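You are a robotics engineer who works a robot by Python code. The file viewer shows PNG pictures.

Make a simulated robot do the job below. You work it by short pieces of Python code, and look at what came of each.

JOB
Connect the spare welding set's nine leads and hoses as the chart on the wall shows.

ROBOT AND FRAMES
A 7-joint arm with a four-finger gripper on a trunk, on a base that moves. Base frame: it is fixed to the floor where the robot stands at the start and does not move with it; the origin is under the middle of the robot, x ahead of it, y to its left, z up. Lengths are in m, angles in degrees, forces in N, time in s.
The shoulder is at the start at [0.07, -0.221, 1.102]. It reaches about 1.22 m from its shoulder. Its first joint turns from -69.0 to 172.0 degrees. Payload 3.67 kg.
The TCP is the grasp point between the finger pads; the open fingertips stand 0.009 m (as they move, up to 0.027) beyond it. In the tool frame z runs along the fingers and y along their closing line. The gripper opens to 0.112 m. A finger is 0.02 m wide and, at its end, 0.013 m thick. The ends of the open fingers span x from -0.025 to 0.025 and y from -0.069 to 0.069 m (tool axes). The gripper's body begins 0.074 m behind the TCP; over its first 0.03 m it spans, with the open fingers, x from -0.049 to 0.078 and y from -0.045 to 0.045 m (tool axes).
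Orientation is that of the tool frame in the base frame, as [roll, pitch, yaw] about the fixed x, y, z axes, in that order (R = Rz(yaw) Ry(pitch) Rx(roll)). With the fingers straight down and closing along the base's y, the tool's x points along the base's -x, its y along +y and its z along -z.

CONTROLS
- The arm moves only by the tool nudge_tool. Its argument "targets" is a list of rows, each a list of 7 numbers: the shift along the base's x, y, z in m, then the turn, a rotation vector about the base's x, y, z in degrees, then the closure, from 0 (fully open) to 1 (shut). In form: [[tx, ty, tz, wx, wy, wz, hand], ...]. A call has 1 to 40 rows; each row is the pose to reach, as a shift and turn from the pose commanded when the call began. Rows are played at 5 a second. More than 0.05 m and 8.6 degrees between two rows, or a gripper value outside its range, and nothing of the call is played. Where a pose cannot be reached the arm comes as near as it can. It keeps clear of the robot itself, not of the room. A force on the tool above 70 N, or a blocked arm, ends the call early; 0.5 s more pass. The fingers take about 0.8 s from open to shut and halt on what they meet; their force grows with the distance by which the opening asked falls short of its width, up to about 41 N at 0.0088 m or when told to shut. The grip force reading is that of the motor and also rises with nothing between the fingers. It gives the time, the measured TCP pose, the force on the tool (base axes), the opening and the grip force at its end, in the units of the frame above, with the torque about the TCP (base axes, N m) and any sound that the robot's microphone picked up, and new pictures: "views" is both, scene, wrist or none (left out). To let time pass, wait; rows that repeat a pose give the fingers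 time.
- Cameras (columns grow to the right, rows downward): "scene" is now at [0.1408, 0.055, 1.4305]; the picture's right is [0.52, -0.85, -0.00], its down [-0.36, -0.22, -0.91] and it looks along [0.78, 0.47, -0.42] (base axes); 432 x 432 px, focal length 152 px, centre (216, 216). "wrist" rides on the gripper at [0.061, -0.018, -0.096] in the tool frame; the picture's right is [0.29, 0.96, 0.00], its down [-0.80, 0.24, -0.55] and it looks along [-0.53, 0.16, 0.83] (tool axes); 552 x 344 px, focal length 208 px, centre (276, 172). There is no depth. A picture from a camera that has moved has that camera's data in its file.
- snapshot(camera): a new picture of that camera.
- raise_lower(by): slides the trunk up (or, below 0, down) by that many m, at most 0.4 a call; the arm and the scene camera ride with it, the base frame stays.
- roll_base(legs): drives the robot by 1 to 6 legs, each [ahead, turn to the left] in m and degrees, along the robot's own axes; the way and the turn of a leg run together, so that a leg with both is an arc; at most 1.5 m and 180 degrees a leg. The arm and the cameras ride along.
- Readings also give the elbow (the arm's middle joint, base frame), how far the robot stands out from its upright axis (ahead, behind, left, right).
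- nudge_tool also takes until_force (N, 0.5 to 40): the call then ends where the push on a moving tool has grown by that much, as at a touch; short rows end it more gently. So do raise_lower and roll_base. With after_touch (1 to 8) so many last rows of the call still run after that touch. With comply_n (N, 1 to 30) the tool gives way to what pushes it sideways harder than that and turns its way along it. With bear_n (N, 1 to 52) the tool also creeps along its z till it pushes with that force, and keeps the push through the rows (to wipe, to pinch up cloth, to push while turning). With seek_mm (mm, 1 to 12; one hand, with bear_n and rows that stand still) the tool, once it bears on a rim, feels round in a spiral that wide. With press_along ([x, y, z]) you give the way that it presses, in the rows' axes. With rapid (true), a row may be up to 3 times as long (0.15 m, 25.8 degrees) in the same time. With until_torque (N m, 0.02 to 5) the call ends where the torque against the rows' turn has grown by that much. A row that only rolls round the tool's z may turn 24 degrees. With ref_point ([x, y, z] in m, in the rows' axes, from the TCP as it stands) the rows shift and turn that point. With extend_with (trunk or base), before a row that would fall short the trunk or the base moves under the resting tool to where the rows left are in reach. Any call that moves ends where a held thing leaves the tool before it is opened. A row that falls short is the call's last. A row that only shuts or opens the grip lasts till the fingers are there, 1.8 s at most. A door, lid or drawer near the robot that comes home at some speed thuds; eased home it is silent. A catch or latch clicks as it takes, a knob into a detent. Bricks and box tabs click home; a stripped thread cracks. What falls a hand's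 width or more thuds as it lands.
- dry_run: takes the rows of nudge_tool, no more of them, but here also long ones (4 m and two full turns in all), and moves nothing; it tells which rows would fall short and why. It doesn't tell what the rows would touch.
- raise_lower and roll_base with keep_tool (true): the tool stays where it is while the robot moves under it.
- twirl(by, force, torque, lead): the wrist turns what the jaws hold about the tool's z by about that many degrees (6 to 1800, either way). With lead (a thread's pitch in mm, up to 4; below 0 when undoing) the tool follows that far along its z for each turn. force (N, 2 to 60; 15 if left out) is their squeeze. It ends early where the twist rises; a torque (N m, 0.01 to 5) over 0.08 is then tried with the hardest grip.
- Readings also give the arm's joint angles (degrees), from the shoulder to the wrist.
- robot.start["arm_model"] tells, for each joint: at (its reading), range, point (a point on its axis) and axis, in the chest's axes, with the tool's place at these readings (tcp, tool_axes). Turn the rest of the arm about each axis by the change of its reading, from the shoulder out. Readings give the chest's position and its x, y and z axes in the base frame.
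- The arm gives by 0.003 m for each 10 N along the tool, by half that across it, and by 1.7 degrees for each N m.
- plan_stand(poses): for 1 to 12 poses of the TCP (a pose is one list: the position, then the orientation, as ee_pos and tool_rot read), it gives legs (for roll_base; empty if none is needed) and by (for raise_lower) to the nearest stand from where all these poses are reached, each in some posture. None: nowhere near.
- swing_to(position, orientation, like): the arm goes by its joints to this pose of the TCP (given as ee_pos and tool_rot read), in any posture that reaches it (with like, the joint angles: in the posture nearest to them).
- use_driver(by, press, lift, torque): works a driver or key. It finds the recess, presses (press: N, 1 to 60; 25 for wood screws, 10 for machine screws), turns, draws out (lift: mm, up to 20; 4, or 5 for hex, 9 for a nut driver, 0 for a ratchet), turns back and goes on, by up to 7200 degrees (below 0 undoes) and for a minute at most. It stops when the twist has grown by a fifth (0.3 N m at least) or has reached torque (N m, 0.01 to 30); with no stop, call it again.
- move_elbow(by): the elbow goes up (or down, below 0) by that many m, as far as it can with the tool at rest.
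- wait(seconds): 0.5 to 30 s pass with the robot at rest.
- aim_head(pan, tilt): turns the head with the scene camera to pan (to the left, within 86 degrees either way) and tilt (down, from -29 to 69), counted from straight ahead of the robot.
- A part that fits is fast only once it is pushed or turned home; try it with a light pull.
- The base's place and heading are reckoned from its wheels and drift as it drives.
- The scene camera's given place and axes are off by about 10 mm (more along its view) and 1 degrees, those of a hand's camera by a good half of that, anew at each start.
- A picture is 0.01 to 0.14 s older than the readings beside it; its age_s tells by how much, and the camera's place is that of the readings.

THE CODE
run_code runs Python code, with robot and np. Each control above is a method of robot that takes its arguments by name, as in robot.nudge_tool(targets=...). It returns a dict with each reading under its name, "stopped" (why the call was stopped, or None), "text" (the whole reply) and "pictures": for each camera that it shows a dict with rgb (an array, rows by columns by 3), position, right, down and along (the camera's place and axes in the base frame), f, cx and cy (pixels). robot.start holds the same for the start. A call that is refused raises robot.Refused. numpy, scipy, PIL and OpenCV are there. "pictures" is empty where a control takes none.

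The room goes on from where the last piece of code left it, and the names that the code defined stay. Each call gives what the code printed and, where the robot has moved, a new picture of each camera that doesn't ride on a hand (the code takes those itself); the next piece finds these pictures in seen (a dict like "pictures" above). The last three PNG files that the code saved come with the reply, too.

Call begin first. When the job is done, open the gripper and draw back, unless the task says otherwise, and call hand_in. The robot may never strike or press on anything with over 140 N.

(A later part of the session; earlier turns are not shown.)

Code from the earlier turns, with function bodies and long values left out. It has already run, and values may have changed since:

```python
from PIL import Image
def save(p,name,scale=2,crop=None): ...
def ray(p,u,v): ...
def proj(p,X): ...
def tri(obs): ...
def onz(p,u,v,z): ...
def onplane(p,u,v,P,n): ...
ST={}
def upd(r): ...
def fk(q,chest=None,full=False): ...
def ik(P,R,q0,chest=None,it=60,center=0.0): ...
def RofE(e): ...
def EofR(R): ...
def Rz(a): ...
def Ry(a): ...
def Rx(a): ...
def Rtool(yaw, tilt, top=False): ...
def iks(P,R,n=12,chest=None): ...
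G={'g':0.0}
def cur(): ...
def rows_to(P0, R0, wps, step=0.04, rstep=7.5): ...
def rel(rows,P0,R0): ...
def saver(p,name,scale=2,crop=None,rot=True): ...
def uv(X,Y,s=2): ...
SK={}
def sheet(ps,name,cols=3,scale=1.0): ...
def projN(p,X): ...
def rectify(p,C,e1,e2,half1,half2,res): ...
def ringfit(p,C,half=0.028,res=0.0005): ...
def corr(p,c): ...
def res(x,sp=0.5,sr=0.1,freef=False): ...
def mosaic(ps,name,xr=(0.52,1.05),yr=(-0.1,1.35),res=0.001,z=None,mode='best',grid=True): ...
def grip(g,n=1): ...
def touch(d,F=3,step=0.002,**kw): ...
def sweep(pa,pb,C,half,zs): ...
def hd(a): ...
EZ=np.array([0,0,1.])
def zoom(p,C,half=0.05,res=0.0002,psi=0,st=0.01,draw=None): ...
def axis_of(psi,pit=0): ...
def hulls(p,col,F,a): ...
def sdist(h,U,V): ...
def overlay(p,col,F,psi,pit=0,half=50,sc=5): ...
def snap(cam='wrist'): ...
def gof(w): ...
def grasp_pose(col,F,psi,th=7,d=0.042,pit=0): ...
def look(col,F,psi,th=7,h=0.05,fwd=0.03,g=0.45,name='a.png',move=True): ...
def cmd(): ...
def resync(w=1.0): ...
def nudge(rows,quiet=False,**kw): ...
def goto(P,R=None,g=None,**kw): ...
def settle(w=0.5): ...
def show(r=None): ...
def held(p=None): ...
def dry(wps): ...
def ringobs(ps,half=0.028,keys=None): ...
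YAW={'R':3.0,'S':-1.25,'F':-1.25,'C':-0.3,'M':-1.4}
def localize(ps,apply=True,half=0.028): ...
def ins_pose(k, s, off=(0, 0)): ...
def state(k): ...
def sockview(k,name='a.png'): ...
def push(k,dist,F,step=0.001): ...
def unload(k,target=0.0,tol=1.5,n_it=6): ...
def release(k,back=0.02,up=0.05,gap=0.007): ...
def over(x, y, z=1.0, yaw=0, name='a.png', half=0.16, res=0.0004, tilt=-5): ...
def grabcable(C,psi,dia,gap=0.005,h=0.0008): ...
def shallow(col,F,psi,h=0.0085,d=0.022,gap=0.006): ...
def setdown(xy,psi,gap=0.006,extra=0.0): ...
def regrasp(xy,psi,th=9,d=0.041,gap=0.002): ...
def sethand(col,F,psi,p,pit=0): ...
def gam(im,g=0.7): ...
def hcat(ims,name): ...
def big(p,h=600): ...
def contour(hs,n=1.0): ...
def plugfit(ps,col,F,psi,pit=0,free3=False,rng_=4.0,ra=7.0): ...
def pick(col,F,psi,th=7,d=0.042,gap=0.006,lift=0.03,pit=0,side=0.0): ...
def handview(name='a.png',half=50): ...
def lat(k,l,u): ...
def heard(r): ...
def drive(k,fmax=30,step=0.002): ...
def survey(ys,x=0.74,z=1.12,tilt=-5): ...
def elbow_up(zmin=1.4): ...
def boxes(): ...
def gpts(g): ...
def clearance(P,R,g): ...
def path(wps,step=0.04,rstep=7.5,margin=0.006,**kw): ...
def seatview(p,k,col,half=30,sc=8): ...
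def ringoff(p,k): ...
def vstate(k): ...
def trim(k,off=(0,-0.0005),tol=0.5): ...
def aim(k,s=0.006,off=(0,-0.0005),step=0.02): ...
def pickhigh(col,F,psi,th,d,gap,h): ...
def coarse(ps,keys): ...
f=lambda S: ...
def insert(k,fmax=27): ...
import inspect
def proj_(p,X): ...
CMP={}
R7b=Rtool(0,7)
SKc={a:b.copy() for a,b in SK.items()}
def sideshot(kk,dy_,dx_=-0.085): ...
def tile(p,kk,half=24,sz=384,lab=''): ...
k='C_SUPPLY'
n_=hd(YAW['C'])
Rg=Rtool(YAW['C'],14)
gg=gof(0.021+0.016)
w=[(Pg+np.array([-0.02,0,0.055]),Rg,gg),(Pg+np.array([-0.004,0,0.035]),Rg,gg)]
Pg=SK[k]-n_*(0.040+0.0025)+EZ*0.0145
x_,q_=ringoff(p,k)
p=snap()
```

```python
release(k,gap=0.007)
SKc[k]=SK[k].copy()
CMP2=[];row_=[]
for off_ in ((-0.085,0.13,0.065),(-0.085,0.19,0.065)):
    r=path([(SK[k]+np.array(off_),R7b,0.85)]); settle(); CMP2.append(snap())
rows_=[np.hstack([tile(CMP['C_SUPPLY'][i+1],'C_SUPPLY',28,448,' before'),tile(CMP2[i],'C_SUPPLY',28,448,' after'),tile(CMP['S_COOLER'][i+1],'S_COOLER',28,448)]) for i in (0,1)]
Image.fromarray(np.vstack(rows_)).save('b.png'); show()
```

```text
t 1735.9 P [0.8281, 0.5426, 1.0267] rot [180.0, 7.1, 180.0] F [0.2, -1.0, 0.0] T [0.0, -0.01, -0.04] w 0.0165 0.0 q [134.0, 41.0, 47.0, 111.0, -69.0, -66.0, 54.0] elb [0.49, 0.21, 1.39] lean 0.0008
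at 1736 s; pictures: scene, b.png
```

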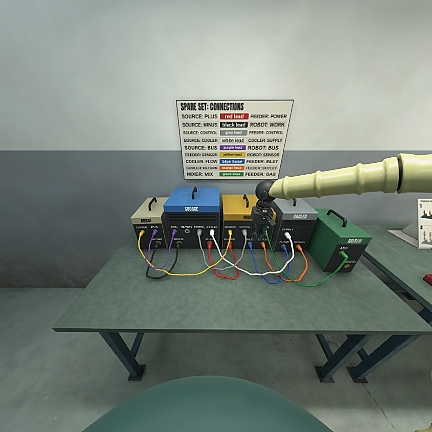

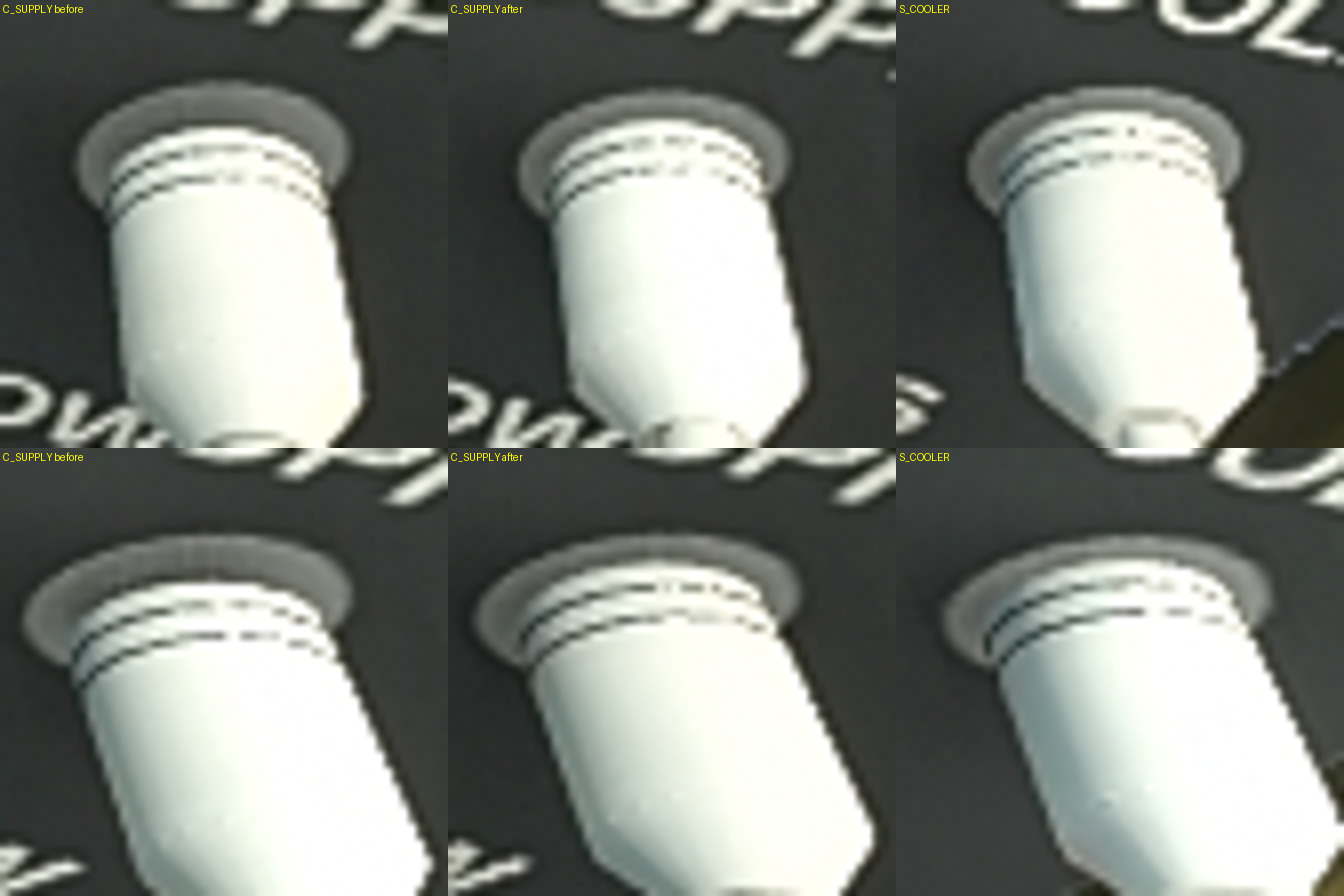

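```python
S3={}
for kk,dy_ in (('C_FLOW',0.11),('F_SENSOR',-0.21),('F_INLET',0.11),('S_MINUS',-0.21),('S_BUS',-0.21),('R_BUS',-0.21),('R_SENSOR',-0.21)):
    S3[kk]=sideshot(kk,dy_,-0.075)
S3['R_WORK']=S3['R_BUS']
prs=[('R_SENSOR','F_SENSOR'),('R_BUS','S_BUS'),('R_WORK','S_MINUS'),('F_INLET','C_FLOW')]
Image.fromarray(np.vstack([np.hstack([tile(S3[q_[i]],q_[i],20) for q_ in prs]) for i in (0,1)])).save('a.png'); show()
```

```text
t 1746.8 P [0.8674, 0.9371, 1.0273] rot [179.9, 7.3, 180.0] F [0.6, -0.3, -0.5] T [0.01, 0.02, -0.04] w 0.0165 0.0 q [124.0, 3.0, 60.0, 86.0, -59.0, -66.0, 69.0] elb [0.63, 0.53, 1.4] lean 0.0001
at 1747 s; pictures: scene, a.png
```

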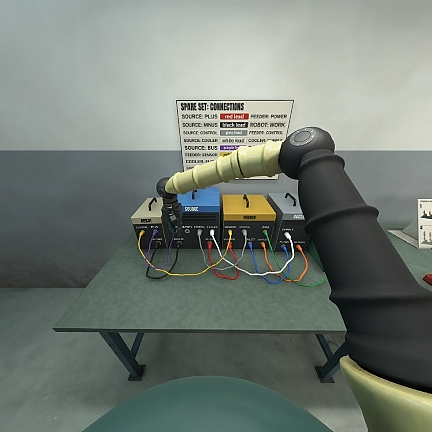

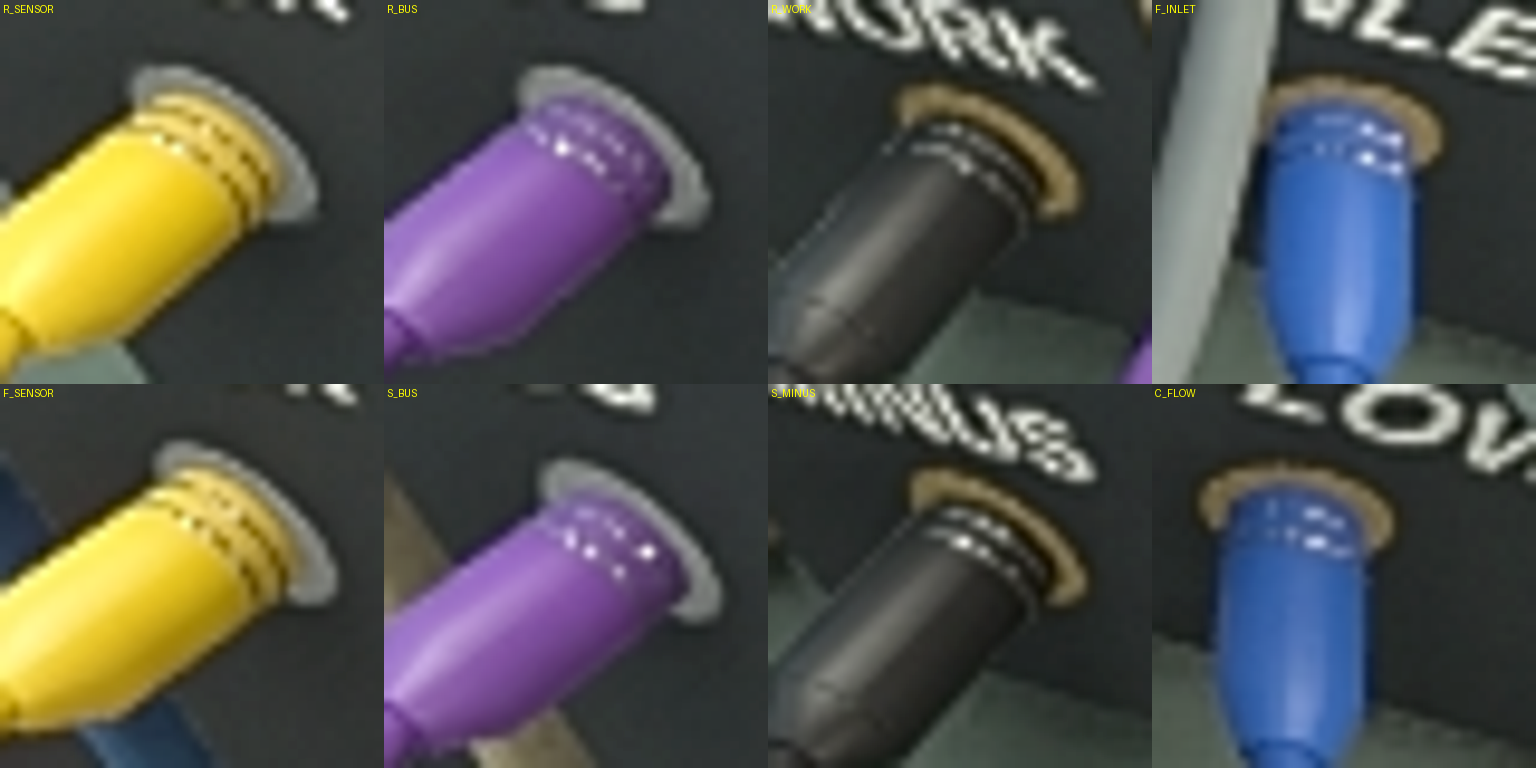

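```python
S3['F_GAS']=sideshot('F_GAS',0.21,-0.06)
S3['M_MIX']=sideshot('M_MIX',0.21,-0.06); show()
Image.fromarray(np.hstack([tile(S3[q_],q_,26,520) for q_ in ('F_GAS','M_MIX')])).save('a.png')
w=[(np.array([0.70,0.50,1.10]),R7b,0.0),(np.array([0.60,0.55,1.20]),R7b,0.0)]
print(dry(w)); r=path(w); settle(); show()
```

```text
t 1751.9 P [0.7079, 0.3716, 1.0257] rot [-180.0, 6.9, -180.0] F [-0.7, 0.4, 0.3] T [0.02, 0.01, -0.02] w 0.0165 0.1 q [149.0, 66.0, 36.0, 124.0, -76.0, -76.0, 46.0] elb [0.32, 0.06, 1.31] lean 0.0005
every row is in reach
True
t 1754.5 P [0.6018, 0.5504, 1.2016] rot [179.8, 6.8, 179.9] F [-0.3, 0.2, -0.2] T [-0.03, 0.03, 0.01] w 0.1118 0.0 q [155.0, 53.0, 57.0, 130.0, -55.0, -84.0, 65.0] elb [0.34, 0.13, 1.42] lean 0.0005
at 1754 s; pictures: scene, a.png
```

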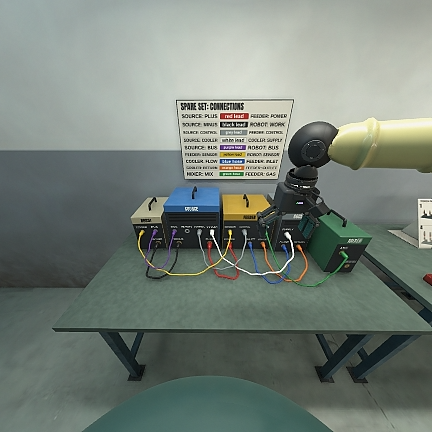

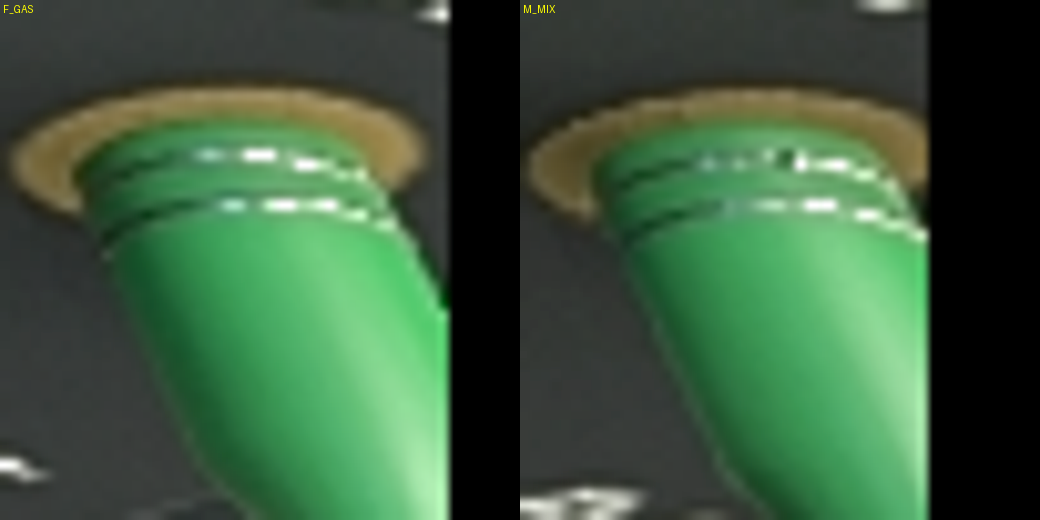

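```python
w=[(np.array([0.60,0.62,1.25]),Rtool(0,50),0.0)]
if dry(w): path(w)
robot.wait(seconds=5); settle(); p=snap(); S_=snap('scene'); show()
Image.fromarray(np.asarray(S_['rgb'])).crop((165,92,305,190)).resize((1120,784),Image.LANCZOS).save('b.png')
w=[(np.array([0.58,0.60,1.15]),Rtool(0,25),0.0)]
if dry(w): path(w)
settle(); p=snap(); sheet([p],'a.png',1,2.5); show()
```

```text
would fall short: row 3 (row 3: joint 4 at its end (1 is at the shoulder); short by 0.006 m and 3.0 degrees; the last pose is in reach with the trunk moved by -0.05 m; with extend_with the robot looks for a place from which the rows are in reach)
t 1760.0 P [0.6011, 0.5502, 1.2013] rot [179.8, 6.9, 179.9] F [-0.6, 0.0, 0.5] T [-0.03, 0.01, 0.01] w 0.1118 0.1 q [155.0, 53.0, 57.0, 130.0, -55.0, -84.0, 65.0] elb [0.34, 0.13, 1.42] lean 0.0005
every row is in reach
t 1761.5 P [0.5795, 0.5992, 1.1493] rot [179.9, 25.2, 179.9] F [-0.7, -0.5, -0.2] T [-0.01, -0.03, 0.0] w 0.1118 0.0 q [153.0, 51.0, 61.0, 144.0, -74.0, -73.0, 84.0] elb [0.35, 0.15, 1.43] lean 0.0008
at 1761 s; pictures: scene, b.png, a.png
```

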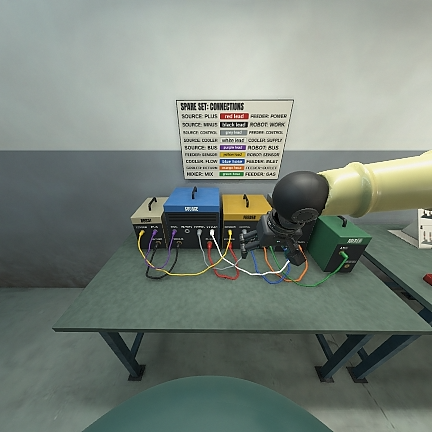

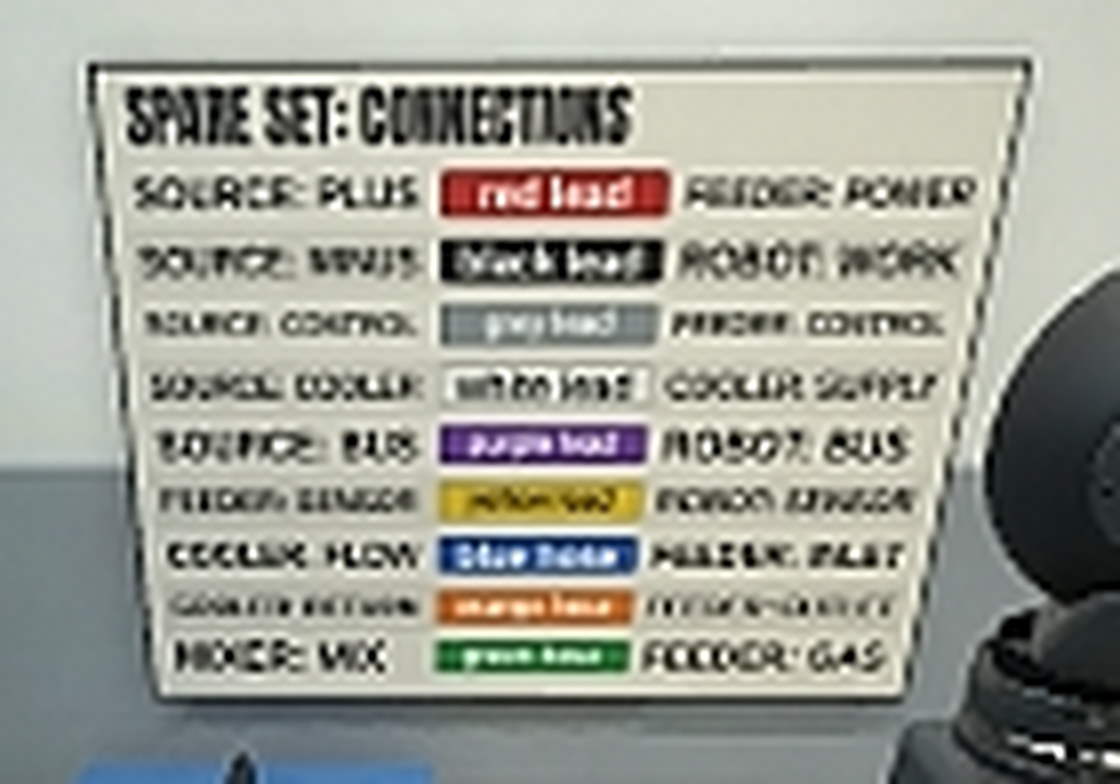

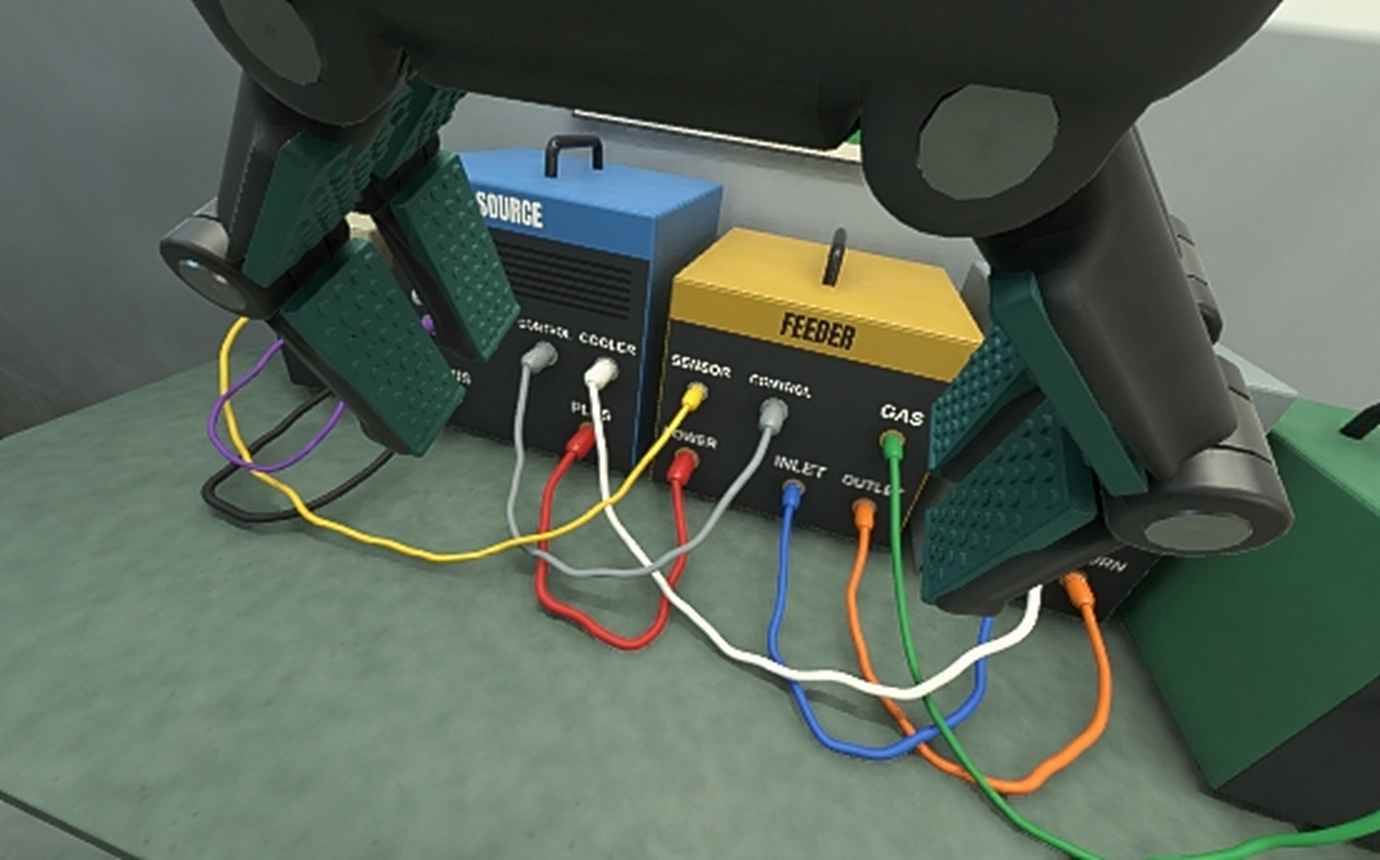

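Request:
hand_in()

```text
Handed in.
```

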